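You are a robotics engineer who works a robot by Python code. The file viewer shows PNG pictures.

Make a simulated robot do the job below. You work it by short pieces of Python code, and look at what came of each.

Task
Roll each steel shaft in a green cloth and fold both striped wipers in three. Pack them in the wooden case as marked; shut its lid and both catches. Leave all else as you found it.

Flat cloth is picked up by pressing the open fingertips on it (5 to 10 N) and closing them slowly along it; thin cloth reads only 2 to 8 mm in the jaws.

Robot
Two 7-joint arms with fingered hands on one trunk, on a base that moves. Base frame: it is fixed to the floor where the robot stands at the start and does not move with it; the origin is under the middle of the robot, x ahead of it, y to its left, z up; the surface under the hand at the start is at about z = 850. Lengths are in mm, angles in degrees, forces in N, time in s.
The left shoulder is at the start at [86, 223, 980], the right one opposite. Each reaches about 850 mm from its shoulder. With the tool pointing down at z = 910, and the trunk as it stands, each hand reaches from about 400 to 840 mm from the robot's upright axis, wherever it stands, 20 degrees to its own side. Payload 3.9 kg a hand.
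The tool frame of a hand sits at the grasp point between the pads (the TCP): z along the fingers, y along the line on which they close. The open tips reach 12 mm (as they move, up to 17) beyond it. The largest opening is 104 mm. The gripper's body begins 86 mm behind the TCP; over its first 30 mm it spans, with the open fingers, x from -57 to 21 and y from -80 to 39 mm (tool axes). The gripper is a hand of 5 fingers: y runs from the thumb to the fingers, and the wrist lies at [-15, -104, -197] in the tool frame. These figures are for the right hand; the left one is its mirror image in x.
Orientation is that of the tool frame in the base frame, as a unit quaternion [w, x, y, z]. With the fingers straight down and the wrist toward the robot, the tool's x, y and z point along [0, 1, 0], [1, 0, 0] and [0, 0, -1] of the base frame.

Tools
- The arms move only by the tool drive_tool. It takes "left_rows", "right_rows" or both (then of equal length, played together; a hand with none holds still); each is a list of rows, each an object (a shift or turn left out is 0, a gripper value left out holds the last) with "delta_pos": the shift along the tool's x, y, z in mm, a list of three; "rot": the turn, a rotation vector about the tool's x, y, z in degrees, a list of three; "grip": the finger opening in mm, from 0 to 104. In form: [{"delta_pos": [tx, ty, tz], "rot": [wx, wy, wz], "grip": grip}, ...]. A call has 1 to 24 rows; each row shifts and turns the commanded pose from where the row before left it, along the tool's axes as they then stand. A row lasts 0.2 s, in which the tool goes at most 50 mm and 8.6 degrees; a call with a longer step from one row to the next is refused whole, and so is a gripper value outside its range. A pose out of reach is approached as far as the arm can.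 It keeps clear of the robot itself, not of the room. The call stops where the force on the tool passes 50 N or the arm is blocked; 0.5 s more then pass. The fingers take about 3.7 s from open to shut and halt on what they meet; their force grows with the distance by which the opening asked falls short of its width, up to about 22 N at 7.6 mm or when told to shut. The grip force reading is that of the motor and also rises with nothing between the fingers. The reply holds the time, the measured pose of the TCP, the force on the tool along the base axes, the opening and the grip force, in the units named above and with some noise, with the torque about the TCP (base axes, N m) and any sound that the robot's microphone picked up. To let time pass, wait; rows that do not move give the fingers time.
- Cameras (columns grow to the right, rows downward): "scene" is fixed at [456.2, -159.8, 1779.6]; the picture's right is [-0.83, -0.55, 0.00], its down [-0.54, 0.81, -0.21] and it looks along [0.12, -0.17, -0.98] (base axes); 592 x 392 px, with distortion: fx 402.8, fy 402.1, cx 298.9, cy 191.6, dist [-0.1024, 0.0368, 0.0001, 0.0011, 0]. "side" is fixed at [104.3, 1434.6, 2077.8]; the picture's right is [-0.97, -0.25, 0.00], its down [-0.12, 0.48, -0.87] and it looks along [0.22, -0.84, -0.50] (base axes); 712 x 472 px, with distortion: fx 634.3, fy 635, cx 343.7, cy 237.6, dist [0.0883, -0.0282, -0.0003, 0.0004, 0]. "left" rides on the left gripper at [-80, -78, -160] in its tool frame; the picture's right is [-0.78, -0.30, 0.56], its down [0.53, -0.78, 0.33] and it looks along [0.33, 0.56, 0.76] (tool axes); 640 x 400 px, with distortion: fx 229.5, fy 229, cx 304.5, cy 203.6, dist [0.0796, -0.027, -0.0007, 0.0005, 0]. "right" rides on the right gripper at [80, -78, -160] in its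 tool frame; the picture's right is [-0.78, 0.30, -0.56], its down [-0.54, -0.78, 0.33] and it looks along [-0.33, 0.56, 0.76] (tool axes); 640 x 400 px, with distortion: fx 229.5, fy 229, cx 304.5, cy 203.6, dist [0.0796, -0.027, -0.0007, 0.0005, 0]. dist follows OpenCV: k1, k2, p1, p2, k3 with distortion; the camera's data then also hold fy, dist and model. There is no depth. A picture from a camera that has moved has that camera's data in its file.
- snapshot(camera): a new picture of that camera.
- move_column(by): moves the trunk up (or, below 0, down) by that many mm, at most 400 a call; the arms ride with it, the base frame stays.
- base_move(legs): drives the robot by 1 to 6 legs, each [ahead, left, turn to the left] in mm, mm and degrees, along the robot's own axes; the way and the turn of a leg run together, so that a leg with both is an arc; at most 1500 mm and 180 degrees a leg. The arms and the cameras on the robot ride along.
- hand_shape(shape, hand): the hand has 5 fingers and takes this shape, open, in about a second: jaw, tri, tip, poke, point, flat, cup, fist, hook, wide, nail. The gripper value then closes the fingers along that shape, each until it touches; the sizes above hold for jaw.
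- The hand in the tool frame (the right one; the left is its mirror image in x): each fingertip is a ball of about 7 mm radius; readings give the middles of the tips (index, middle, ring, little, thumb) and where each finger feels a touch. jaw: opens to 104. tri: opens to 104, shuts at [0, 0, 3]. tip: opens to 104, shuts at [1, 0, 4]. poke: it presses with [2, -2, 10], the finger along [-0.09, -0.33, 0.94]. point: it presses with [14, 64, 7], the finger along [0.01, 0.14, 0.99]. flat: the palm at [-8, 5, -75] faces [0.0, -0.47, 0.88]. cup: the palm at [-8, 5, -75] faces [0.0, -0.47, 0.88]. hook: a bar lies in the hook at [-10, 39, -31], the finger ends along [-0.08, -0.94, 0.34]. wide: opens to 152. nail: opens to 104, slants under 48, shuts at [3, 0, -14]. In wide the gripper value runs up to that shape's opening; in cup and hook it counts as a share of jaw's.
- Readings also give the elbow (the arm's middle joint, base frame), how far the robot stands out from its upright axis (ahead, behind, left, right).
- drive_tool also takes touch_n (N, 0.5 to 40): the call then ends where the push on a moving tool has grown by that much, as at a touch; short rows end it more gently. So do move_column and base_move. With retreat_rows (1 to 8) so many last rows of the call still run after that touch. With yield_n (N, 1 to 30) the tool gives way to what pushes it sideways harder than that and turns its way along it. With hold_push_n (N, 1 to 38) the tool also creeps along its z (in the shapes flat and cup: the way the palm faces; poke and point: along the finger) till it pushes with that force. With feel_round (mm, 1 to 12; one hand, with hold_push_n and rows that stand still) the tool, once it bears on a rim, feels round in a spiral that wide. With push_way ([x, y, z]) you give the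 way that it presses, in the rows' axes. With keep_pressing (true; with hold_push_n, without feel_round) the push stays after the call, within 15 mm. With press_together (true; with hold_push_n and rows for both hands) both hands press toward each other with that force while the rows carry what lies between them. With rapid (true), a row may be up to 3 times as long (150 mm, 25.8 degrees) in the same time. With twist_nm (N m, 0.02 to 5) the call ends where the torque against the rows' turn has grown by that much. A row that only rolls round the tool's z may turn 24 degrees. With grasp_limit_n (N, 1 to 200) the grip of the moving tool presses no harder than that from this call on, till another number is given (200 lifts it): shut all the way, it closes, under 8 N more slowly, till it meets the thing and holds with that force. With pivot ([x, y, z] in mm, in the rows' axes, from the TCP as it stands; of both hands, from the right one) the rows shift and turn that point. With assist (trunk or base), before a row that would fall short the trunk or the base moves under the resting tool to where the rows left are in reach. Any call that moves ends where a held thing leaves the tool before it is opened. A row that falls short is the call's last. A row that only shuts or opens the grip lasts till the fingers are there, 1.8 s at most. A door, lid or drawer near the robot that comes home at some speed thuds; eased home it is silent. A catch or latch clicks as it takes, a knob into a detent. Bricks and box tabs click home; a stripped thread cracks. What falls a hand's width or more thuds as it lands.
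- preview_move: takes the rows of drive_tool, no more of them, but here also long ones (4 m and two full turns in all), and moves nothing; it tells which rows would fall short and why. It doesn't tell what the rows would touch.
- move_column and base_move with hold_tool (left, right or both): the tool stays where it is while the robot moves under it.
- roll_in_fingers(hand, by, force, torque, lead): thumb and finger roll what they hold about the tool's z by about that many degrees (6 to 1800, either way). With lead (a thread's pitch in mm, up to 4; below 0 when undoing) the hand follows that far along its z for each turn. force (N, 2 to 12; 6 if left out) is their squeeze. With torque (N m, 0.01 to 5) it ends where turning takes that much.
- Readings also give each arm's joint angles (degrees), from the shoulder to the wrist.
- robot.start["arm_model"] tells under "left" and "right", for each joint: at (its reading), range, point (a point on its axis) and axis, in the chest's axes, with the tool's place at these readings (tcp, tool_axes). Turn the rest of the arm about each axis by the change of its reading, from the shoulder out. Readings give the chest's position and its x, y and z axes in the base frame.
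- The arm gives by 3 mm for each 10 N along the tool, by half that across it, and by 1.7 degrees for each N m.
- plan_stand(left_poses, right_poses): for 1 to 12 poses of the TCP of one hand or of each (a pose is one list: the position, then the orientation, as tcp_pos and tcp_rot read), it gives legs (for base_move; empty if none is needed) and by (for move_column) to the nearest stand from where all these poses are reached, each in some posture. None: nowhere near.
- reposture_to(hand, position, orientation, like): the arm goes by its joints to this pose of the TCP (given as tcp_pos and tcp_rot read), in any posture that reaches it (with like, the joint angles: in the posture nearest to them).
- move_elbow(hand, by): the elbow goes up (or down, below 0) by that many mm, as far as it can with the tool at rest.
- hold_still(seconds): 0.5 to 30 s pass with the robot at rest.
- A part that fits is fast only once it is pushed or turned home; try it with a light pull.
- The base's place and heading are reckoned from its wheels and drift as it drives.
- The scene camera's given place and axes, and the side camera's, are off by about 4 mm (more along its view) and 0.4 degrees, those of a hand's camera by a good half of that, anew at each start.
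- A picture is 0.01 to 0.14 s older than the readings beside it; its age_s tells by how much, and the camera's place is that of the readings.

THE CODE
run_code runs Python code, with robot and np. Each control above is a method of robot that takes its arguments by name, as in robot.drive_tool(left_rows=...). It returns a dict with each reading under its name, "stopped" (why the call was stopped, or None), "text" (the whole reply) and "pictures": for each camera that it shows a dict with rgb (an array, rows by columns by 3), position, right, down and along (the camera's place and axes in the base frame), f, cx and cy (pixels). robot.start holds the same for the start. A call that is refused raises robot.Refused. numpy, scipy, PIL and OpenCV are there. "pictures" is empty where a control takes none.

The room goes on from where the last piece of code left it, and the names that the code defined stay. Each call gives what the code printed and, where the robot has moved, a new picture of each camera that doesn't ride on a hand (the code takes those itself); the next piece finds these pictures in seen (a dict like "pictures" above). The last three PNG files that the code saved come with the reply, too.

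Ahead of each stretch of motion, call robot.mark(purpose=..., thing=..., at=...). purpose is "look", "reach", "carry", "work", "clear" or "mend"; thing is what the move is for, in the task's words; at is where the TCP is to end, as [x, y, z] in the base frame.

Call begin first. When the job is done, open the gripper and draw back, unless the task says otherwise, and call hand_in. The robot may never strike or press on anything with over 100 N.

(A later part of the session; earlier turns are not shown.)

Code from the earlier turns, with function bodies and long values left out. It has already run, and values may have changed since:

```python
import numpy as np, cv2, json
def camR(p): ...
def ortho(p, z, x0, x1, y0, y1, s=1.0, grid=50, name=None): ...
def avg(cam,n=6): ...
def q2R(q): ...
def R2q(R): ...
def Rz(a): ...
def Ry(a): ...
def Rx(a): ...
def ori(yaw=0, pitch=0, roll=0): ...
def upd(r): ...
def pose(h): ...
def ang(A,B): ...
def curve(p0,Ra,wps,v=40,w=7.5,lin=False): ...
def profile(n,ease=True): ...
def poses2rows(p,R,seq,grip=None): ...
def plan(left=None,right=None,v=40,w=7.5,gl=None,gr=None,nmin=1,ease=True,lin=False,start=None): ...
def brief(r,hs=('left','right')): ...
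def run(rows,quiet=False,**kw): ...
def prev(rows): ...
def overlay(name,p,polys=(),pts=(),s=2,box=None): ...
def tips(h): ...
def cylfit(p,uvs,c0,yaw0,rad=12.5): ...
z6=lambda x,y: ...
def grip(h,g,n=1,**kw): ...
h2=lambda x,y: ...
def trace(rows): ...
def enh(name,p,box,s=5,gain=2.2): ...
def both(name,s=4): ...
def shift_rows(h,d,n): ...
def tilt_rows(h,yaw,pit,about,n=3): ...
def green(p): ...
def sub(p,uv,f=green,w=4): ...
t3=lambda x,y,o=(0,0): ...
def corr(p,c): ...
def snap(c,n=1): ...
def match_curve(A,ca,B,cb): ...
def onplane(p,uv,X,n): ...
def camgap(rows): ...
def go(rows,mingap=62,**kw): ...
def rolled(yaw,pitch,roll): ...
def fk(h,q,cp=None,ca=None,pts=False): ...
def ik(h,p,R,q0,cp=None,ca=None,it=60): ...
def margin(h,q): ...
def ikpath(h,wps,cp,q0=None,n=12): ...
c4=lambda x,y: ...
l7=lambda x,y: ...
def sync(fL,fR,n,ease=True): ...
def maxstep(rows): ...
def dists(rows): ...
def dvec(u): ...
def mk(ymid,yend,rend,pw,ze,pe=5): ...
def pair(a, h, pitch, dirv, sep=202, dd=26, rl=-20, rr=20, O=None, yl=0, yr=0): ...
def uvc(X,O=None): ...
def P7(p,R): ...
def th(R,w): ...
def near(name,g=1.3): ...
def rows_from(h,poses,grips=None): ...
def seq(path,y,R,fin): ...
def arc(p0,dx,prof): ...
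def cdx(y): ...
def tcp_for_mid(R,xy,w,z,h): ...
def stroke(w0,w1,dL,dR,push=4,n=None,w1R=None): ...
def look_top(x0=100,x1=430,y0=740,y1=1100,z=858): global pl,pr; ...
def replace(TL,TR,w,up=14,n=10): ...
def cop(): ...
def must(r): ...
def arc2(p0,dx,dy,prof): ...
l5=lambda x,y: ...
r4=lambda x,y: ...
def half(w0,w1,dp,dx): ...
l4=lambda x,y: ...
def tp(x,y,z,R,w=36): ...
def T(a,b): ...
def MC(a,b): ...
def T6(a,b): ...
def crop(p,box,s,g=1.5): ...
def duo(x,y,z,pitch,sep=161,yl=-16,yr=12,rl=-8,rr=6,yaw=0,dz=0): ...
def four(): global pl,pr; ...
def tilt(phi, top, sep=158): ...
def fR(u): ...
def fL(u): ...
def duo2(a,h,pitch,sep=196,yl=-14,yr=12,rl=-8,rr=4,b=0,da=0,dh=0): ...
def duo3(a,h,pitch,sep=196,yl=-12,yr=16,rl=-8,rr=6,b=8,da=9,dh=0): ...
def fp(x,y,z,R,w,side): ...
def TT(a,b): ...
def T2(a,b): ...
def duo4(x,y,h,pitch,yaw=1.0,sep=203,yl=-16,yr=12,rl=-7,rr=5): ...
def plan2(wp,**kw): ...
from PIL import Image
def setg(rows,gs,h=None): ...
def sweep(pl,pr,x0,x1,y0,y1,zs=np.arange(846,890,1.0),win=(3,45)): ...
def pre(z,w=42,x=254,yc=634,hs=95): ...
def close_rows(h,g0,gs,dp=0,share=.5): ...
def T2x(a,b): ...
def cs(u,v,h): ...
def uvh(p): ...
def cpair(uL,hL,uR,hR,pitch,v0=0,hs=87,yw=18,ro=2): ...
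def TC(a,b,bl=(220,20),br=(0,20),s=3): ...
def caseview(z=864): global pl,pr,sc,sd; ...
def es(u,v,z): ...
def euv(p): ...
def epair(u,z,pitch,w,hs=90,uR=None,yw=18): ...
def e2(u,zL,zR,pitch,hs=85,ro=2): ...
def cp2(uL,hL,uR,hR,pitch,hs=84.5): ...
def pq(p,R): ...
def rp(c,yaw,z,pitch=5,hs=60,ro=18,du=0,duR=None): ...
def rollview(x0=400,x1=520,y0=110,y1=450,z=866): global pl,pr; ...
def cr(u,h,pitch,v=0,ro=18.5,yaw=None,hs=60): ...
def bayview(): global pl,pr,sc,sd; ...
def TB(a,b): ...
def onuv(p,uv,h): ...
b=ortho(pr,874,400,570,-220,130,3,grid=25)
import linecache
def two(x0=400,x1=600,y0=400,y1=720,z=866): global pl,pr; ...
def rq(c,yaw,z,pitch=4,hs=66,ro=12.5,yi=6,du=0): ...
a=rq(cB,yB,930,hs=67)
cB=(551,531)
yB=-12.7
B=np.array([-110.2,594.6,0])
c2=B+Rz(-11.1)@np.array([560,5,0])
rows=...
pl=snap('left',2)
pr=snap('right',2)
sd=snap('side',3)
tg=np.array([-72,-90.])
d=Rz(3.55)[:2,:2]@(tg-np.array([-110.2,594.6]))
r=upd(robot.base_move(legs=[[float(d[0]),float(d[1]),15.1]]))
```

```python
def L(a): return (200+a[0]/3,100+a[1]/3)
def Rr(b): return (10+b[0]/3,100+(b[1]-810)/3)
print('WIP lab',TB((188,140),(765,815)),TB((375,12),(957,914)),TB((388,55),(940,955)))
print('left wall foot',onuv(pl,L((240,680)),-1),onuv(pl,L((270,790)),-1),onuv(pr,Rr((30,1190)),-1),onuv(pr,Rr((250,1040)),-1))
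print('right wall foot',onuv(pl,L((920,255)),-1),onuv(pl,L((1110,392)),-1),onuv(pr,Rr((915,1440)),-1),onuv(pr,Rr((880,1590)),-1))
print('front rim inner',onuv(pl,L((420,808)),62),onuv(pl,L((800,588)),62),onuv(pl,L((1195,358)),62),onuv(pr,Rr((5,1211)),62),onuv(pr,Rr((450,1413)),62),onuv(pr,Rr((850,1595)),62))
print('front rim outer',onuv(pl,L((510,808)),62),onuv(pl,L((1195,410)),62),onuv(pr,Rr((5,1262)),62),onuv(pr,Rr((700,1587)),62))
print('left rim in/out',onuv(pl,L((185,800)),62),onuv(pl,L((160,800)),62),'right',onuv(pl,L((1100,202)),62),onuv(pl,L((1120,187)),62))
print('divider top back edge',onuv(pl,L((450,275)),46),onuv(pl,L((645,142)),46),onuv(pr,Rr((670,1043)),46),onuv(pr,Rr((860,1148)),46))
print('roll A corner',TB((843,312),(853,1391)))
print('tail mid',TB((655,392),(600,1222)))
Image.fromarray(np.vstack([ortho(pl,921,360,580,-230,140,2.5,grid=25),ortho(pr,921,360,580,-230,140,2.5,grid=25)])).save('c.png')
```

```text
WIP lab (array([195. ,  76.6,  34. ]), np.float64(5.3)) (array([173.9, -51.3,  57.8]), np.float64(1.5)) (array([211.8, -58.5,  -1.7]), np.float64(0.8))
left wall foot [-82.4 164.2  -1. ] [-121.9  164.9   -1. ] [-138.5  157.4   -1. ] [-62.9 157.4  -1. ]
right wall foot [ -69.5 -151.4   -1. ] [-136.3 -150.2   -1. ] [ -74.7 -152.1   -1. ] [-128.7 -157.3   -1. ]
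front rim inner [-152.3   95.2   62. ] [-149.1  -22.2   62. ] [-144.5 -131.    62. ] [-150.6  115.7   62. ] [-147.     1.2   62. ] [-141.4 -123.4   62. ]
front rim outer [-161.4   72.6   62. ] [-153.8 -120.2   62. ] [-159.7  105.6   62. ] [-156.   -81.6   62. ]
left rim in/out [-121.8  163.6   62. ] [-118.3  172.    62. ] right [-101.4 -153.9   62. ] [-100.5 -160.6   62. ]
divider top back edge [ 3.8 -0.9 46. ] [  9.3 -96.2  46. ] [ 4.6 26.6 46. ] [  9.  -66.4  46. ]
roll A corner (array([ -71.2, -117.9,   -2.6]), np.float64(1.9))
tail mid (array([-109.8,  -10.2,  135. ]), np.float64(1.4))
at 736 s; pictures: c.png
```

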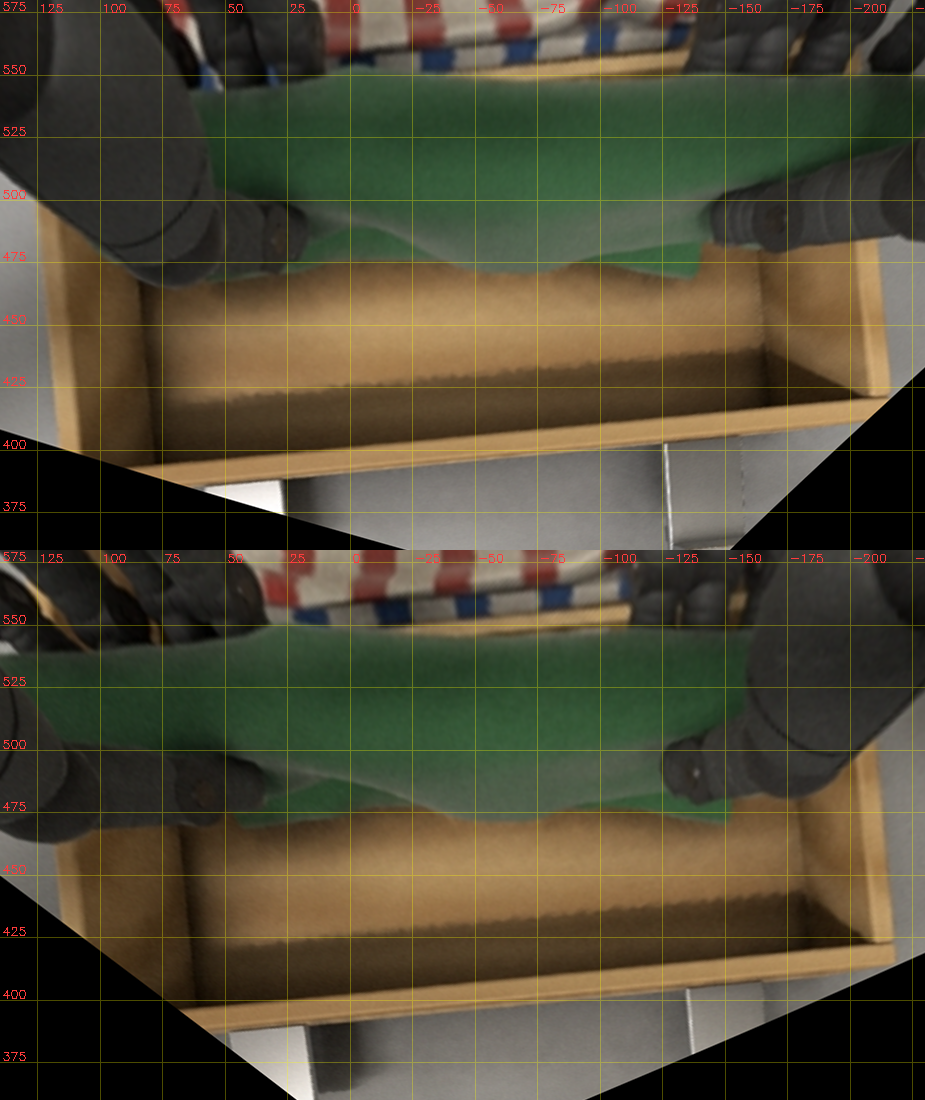

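```python
c_=cs(4.5,6.5,0); C0=np.array([c_[0],c_[1],0.]); CY=6.1; print(C0, uvh(pose('left')[0]),uvh(pose('right')[0]))
def cq(u,h,pitch,v=0,yaw=None):
    c=cs(u,v,h); return rq(c[:2],CY if yaw is None else yaw,c[2],pitch=pitch)
wp=[cq(-60,92,11,v=-3,yaw=5.3),cq(-53,66,17),cq(-56,52,18),cq(-65,45,18),cq(-76,37,15),cq(-86,28,10),cq(-92,23,5)]
rows=plan2(wp,v=10,w=2.5)
print(len(rows['left_rows']),camgap(rows)); print(robot.preview_move(**rows)['text'])
```

```text
[559.53562115 -38.20192954   0.        ] [-75.4  57.7 126.4] [-82.3 -74.3 126.4]
17 [64, 65, 66, 67, 68, 69, 70, 71, 72, 72, 71, 70, 69, 67, 66, 65, 64]
every row is in reach
left fingertips at the last pose, as now bent (base frame): [[482.0, 11.0, 880.0], [480.0, 27.0, 877.0], [474.0, 45.0, 876.0], [474.0, 62.0, 885.0], [446.0, 16.0, 878.0]]
right fingertips at the last pose, as now bent (base frame): [[495.0, -104.0, 881.0], [496.0, -119.0, 877.0], [497.0, -137.0, 876.0], [500.0, -154.0, 886.0], [458.0, -116.0, 877.0]]
at 736 s; pictures: scene, side
```

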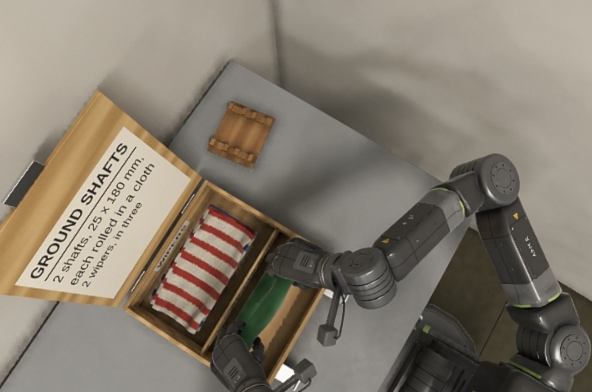

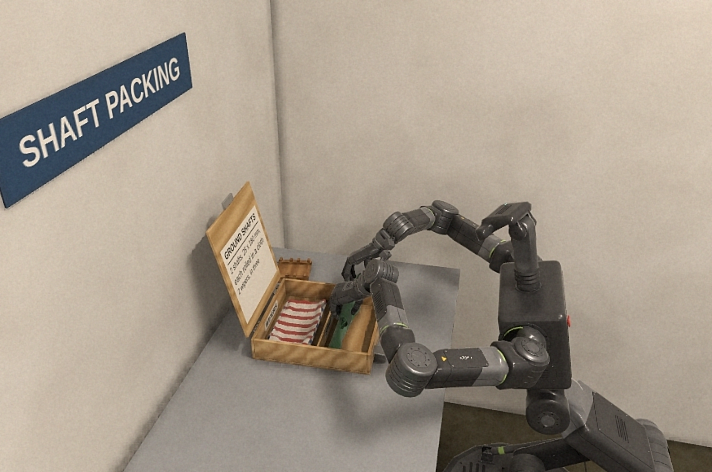

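```python
robot.mark(purpose='carry',thing='steel shaft rolled in green cloth',at=[float(x) for x in cq(-94,16,4)[1][0]])
r=must(go(rows))
print(uvh(pose('left')[0]),uvh(pose('right')[0]))
bayview()
```

```text
t 740.8 stopped: None base [-75.6, -94.3, 3.4] trunk [-149.0, 242.0]
  left [461.5, 17.0, 882.0] ypr [  0.2   4.9 -12.7] F [0.5, -0.8, -3.1] T [0.01, -0.01, 0.09] w 18.2 gf 21.6 j [ 110.   42.  -90.  117. -121.   69.  -98.] el [221.0, 353.0, 1053.0]
  right [475.4, -114.7, 882.0] ypr [12.1  5.3 12.8] F [-0.2, 0.4, -2.1] T [0.0, 0.05, 0.04] w 20.0 gf 22.0 j [101.  39. -81. 114.  57. -71.  74.] el [287.0, -487.0, 1019.0]
   | left_touch: [[-6.5, 14.1, 3.3], -, -, -, [-1.3, -10.5, -0.7]]
   | left joints allow a turn about the tool's z of: [40.0, -320.0]
   | right joints allow a turn about the tool's z of: [150.0, -210.0]
[-91.6  65.3  23. ] [-91.8 -67.1  23. ]
at 741 s; pictures: scene, side, a.png, b.png
```

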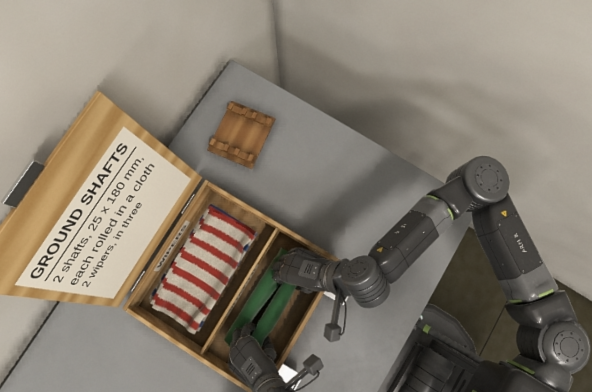

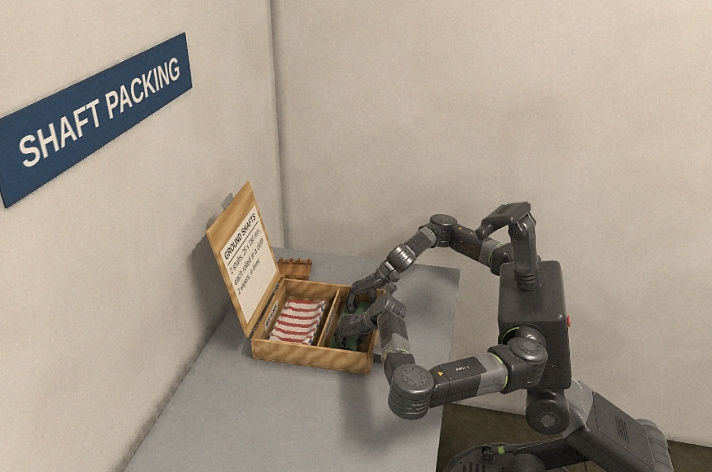

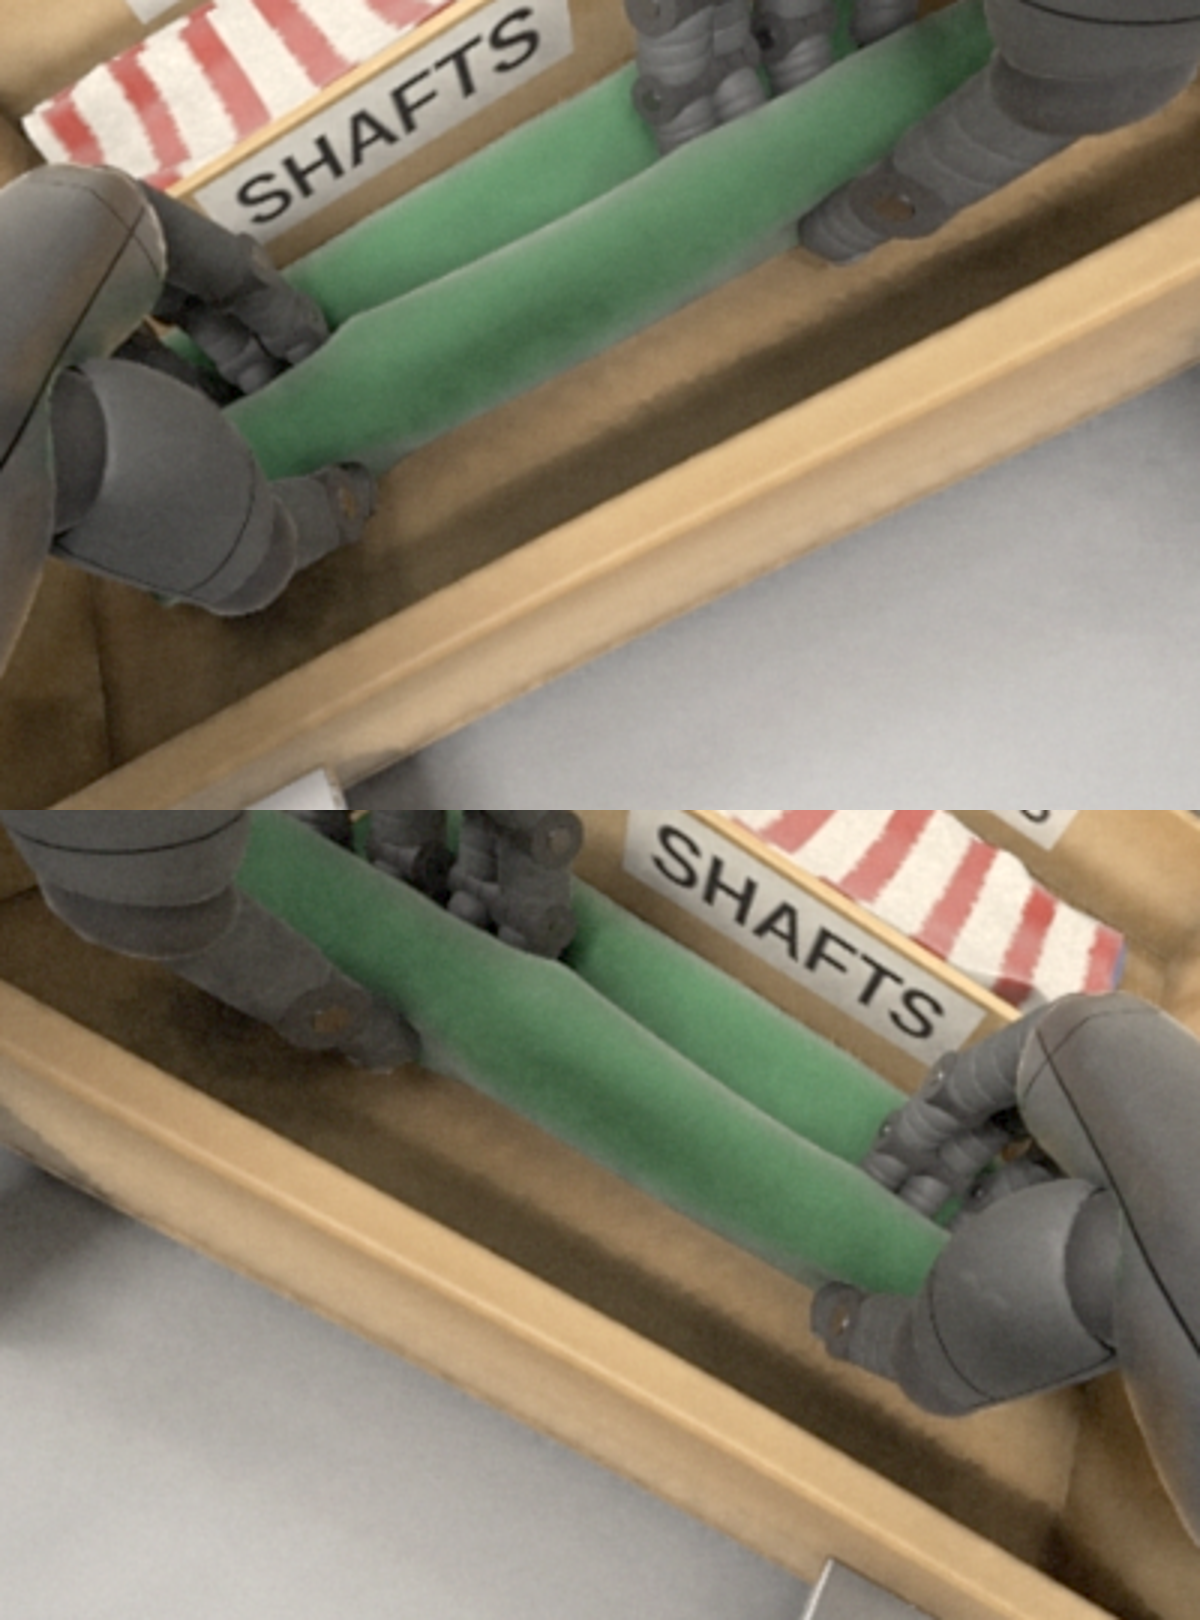

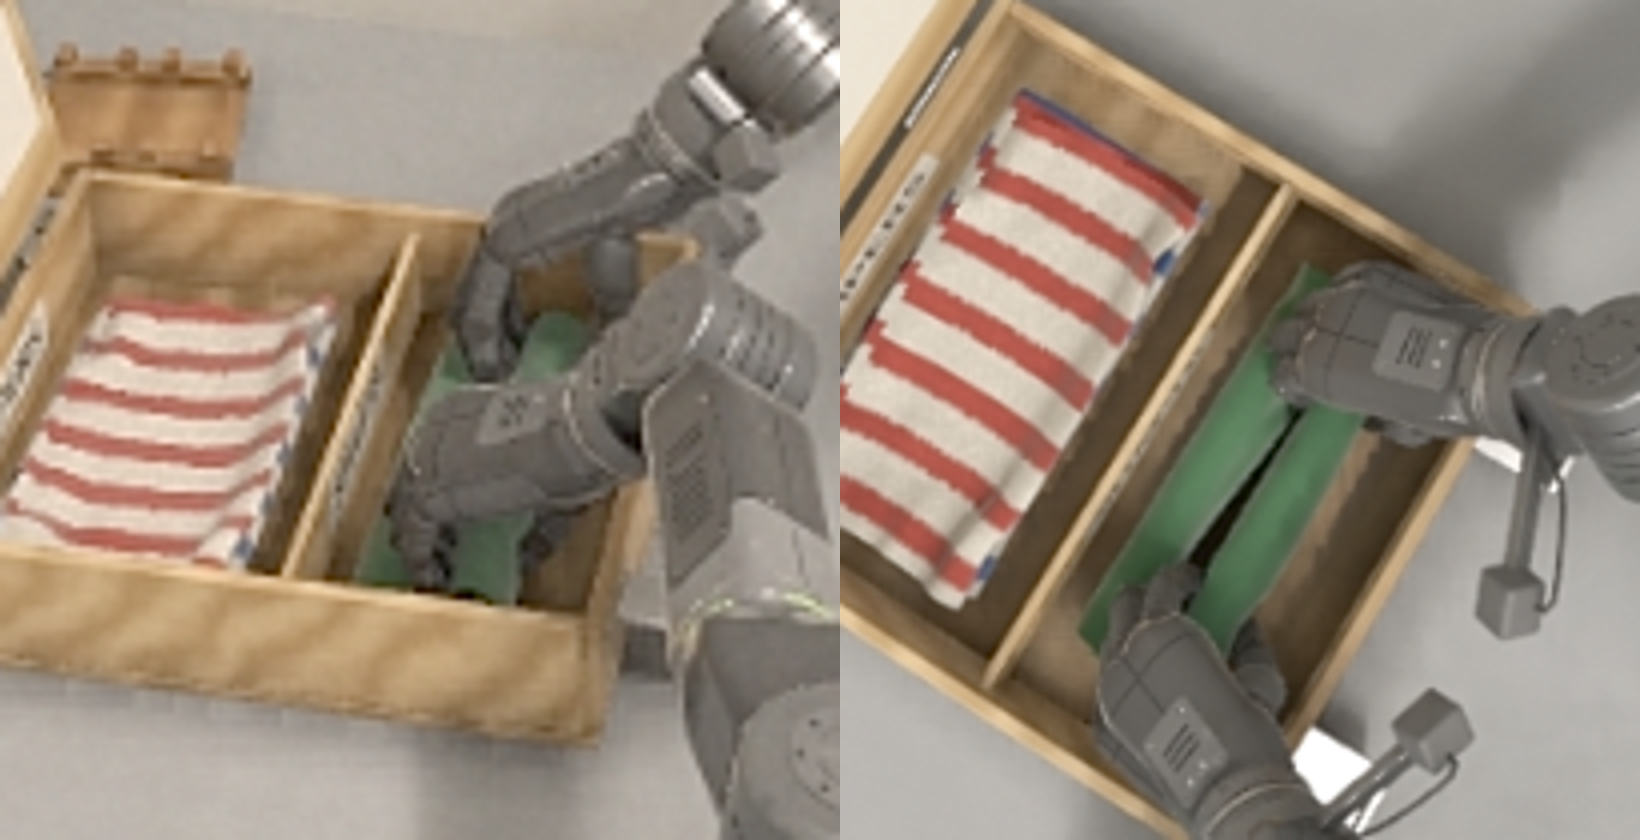

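```python
rows=plan2([cq(-95,13.5,3.5)],v=2.5,w=3,ease=False)
r=go(rows,touch_n=3.2)
print(uvh(pose('left')[0]),uvh(pose('right')[0]))
print([uvh(t) for t in tips('left')],[uvh(t) for t in tips('right')])
```

```text
t 742.0 stopped: stopped in row 4 (right hand): the force on the tool changed by as much as was asked; the commanded pose now lies on the row's line, as far along as the tool got base [-75.6, -94.3, 3.4] trunk [-149.0, 243.0]
  left [460.5, 17.1, 879.6] ypr [  0.4   4.6 -12.4] F [-0.1, 0.0, -2.5] T [-0.05, -0.02, 0.07] w 18.2 gf 21.7 j [ 109.   42.  -91.  117. -121.   69.  -98.] el [221.0, 353.0, 1053.0]
  right [474.2, -114.5, 881.2] ypr [12.1  4.5 12.6] F [-0.9, -0.4, -1.2] T [-0.02, -0.09, -0.02] w 20.0 gf 21.3 j [101.  39. -81. 113.  58. -72.  73.] el [288.0, -485.0, 1019.0]
   | left_touch: [[-6.5, 14.3, 1.8], -, -, -, [-1.3, -8.5, 1.2]]
   | left joints allow a turn about the tool's z of: [40.0, -320.0]
   | right joints allow a turn about the tool's z of: [150.0, -210.0]
[-92.6  65.5  20.6] [-93.  -66.8  22.2]
[array([-71.9,  55.9,  18.4]), array([-72.9,  73.2,  15.2]), array([-77.7,  92.1,  15.8]), array([-75.3, 108.1,  24.2]), array([-108. ,   65.3,   16.6])] [array([-73.4, -58.9,  21.2]), array([-72.2, -75.3,  17. ]), array([-74.2, -90.8,  16.2]), array([ -73.1, -109.7,   25.8]), array([-110.3,  -67.3,   16.6])]
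at 742 s; pictures: scene, side
```

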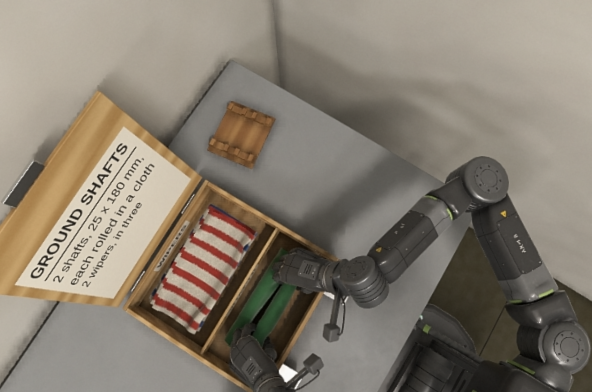

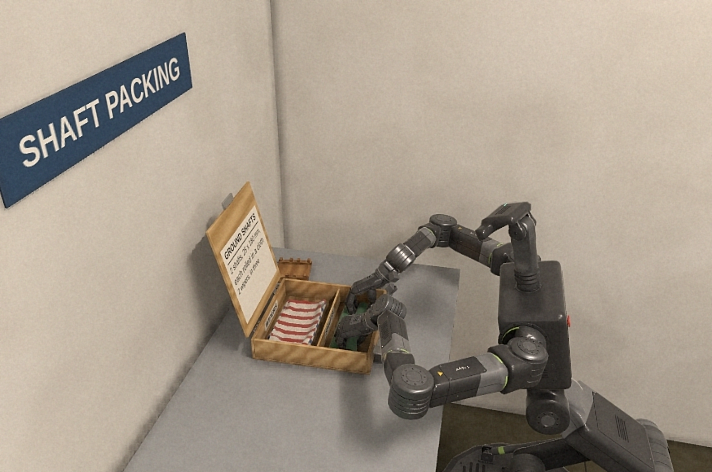

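```python
rows=plan2([cq(-98,19,3.5),cq(-98,15,3)],v=2.5,w=3,ease=False)
r=go(rows,touch_n=5)
print(uvh(pose('left')[0]),uvh(pose('right')[0]))
print([uvh(t) for t in tips('left')],[uvh(t) for t in tips('right')])
bayview()
```

```text
t 743.3 stopped: None base [-75.6, -94.3, 3.4] trunk [-149.0, 243.0]
  left [454.5, 17.8, 874.4] ypr [ -0.3   2.5 -12.7] F [1.1, -0.6, -1.8] T [0.02, 0.04, 0.1] w 18.2 gf 22.3 j [ 109.   42.  -91.  117. -119.   69.  -99.] el [220.0, 354.0, 1051.0]
  right [469.7, -113.8, 874.7] ypr [12.4  2.8 12.3] F [-1.8, 0.0, -0.6] T [0.02, 0.01, 0.07] w 20.0 gf 21.7 j [101.  38. -81. 113.  59. -72.  73.] el [289.0, -483.0, 1018.0]
   | left_touch: [[-7.1, 15.5, 2.4], -, -, -, [-1.4, -9.3, 0.0]]
   | left joints allow a turn about the tool's z of: [40.0, -320.0]
   | right joints allow a turn about the tool's z of: [150.0, -210.0]
[-98.5  66.8  15.4] [-97.4 -65.6  15.7]
[array([-78. ,  57. ,  12.5]), array([-79. ,  74.3,   9.2]), array([-83.4,  93.2,  10.1]), array([-80.6, 109.2,  18.4]), array([-114.1,   66.8,   11.9])] [array([-77.9, -57.7,  14.1]), array([-76.7, -74.1,  10. ]), array([-78.7, -89.6,   9.4]), array([ -76.7, -107.8,   19.3]), array([-116.2,  -66.1,   11.2])]
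at 743 s; pictures: scene, side, a.png, b.png
```

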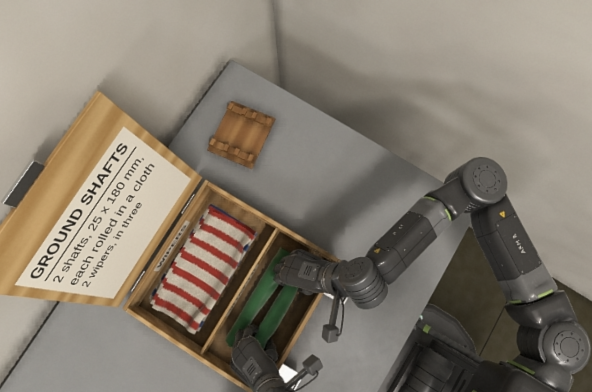

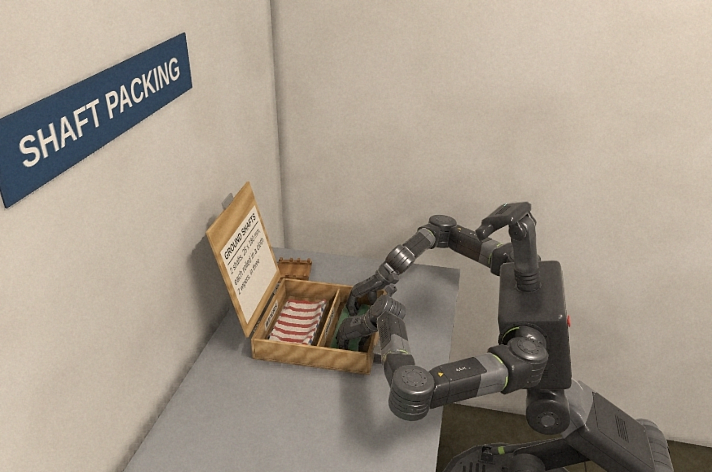

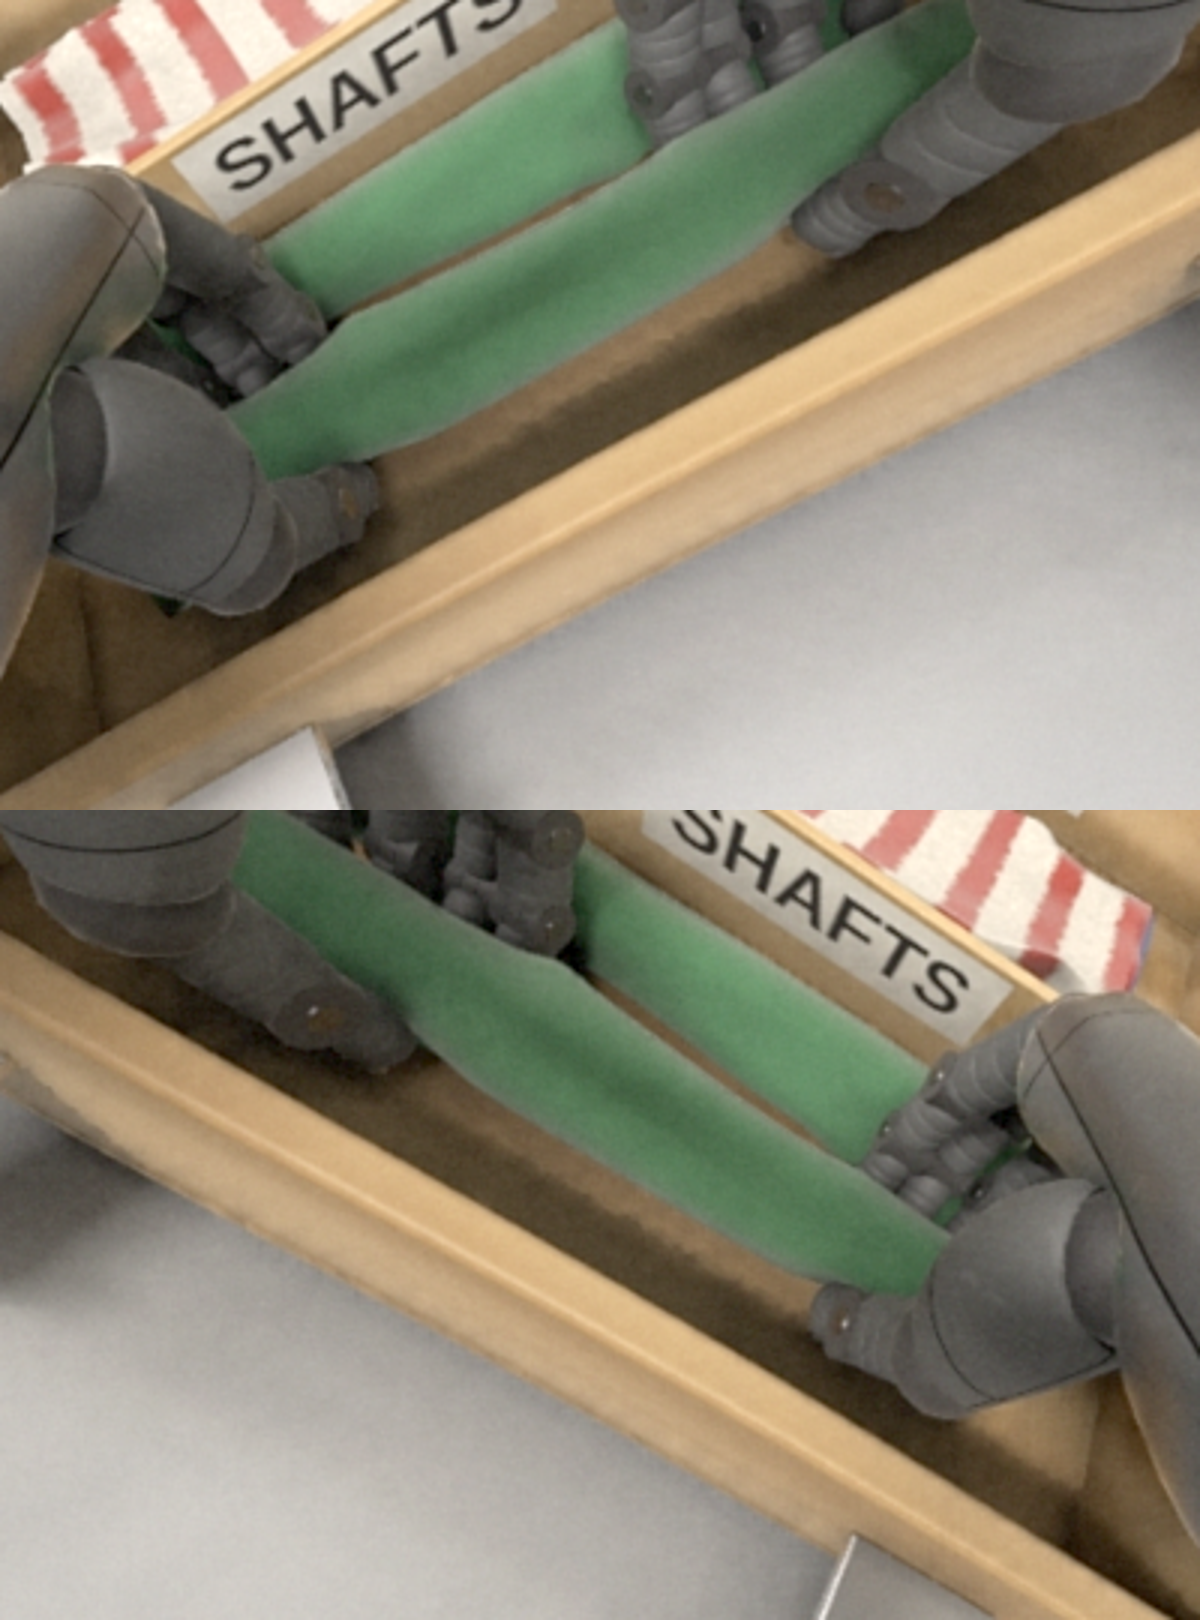

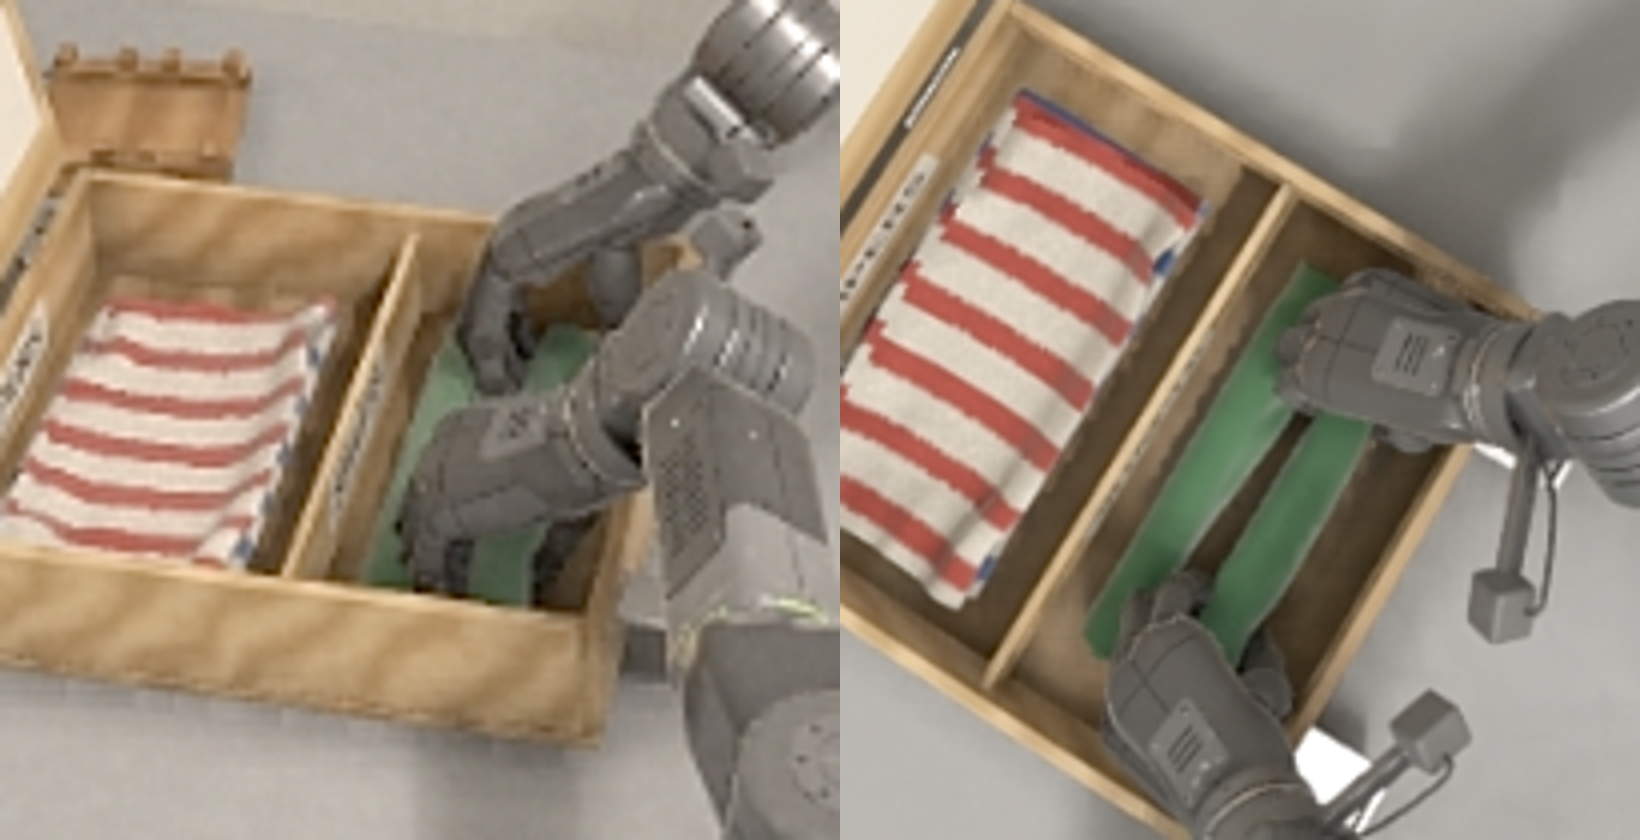

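```python
robot.mark(purpose='clear',thing='steel shaft rolled in green cloth',at=[float(x) for x in cq(-95,120,6)[1][0]])
rows=plan2([cq(-98.5,14.3,3)],v=2,w=3,nmin=6,ease=False); setg(rows,[None,21,25,29,33,36])
r=go(rows)
rows=plan2([cq(-98.5,30,3),cq(-97,62,3),cq(-95,125,6)],v=13,w=3)
r=go(rows)
bayview()
a=ortho(pl,874,400,570,-220,130,3,grid=25); b=ortho(pr,874,400,570,-220,130,3,grid=25)
Image.fromarray(np.vstack([a,b])).save('c.png')
```

```text
t 745.0 stopped: None base [-75.6, -94.3, 3.4] trunk [-149.0, 243.0]
  left [454.4, 16.7, 873.6] ypr [  0.3   3.  -12.3] F [-0.9, 0.0, 1.2] T [0.04, -0.01, 0.06] w 37.5 gf 0.1 j [ 109.   42.  -91.  117. -120.   70.  -98.] el [222.0, 352.0, 1051.0]
  right [468.6, -114.4, 872.9] ypr [11.8  3.  12.2] F [-1.1, 0.0, 2.2] T [-0.05, -0.06, -0.02] w 37.5 gf 0.0 j [100.  38. -81. 114.  59. -73.  74.] el [289.0, -483.0, 1016.0]
   | left joints allow a turn about the tool's z of: [40.0, -320.0]
   | right joints allow a turn about the tool's z of: [150.0, -210.0]
NOT RUN: gap 61 ['every row is in reach']
Traceback (most recent call last):
  File "code310", line 5, in <module>
    r=go(rows)
  File "code67", line 11, in go
    print('NOT RUN: gap',g,[x for x in t if 'fingertips' not in x]); raise RuntimeError('check')
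                                                                     ^^^^^^^^^^^^^^^^^^^^^^^^^^^
RuntimeError: check
at 745 s; pictures: scene, side
```

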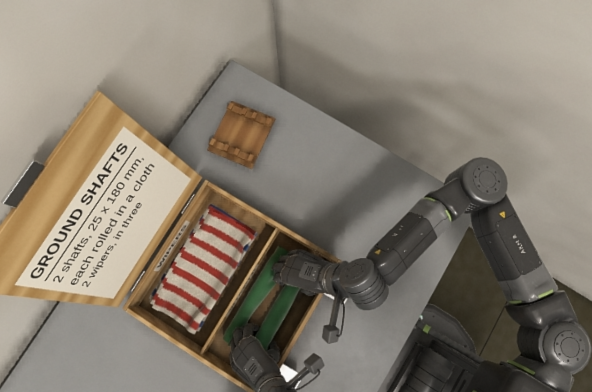

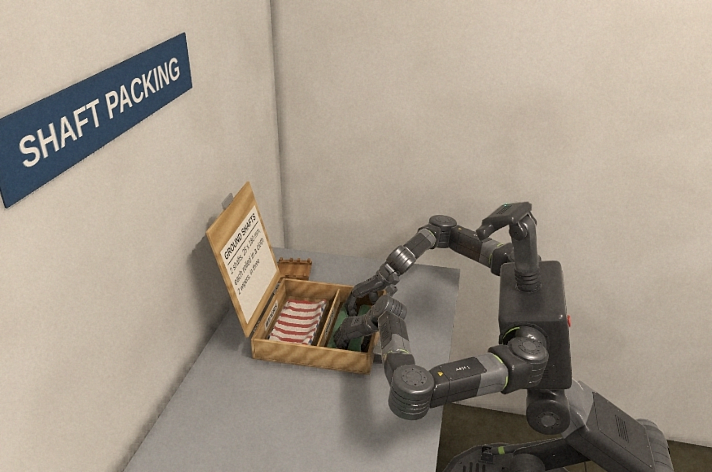

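```python
def cq2(u,h,pitch,hs,ro=12.5,yi=6):
    c=cs(u,0,h); return rq(c[:2],CY,c[2],pitch=pitch,hs=hs,ro=ro,yi=yi)
rows=plan2([cq2(-98.5,30,3,67),cq2(-97,62,3,69),cq2(-92,105,9,80),cq2(-85,160,22,100)],v=16,w=3.5)
print(camgap(rows))
r=go(rows,mingap=60)
bayview()
a=ortho(pl,874,400,570,-220,130,3,grid=25); b=ortho(pr,874,400,570,-220,130,3,grid=25)
Image.fromarray(np.vstack([a,b])).save('c.png')
```

```text
[62, 65, 67, 69, 76, 85, 95, 105, 117, 129, 138, 142]
t 748.0 stopped: None base [-75.6, -94.3, 3.4] trunk [-149.0, 243.0]
  left [464.2, 51.9, 1018.6] ypr [ -0.2  22.1 -12.4] F [0.2, -0.4, -0.2] T [0.03, 0.0, 0.07] w 35.9 gf 0.1 j [ 120.   50.  -83.  122. -122.   70. -103.] el [180.0, 383.0, 1092.0]
  right [486.5, -146.8, 1018.2] ypr [12.2 21.6 12.8] F [0.0, 0.2, -0.2] T [-0.02, -0.04, -0.03] w 36.6 gf 0.0 j [110.  45. -72. 118.  58. -72.  70.] el [262.0, -517.0, 1059.0]
   | left joints allow a turn about the tool's z of: [40.0, -310.0]
   | right joints allow a turn about the tool's z of: [120.0, -210.0]
at 748 s; pictures: scene, side, a.png, b.png, c.png
```

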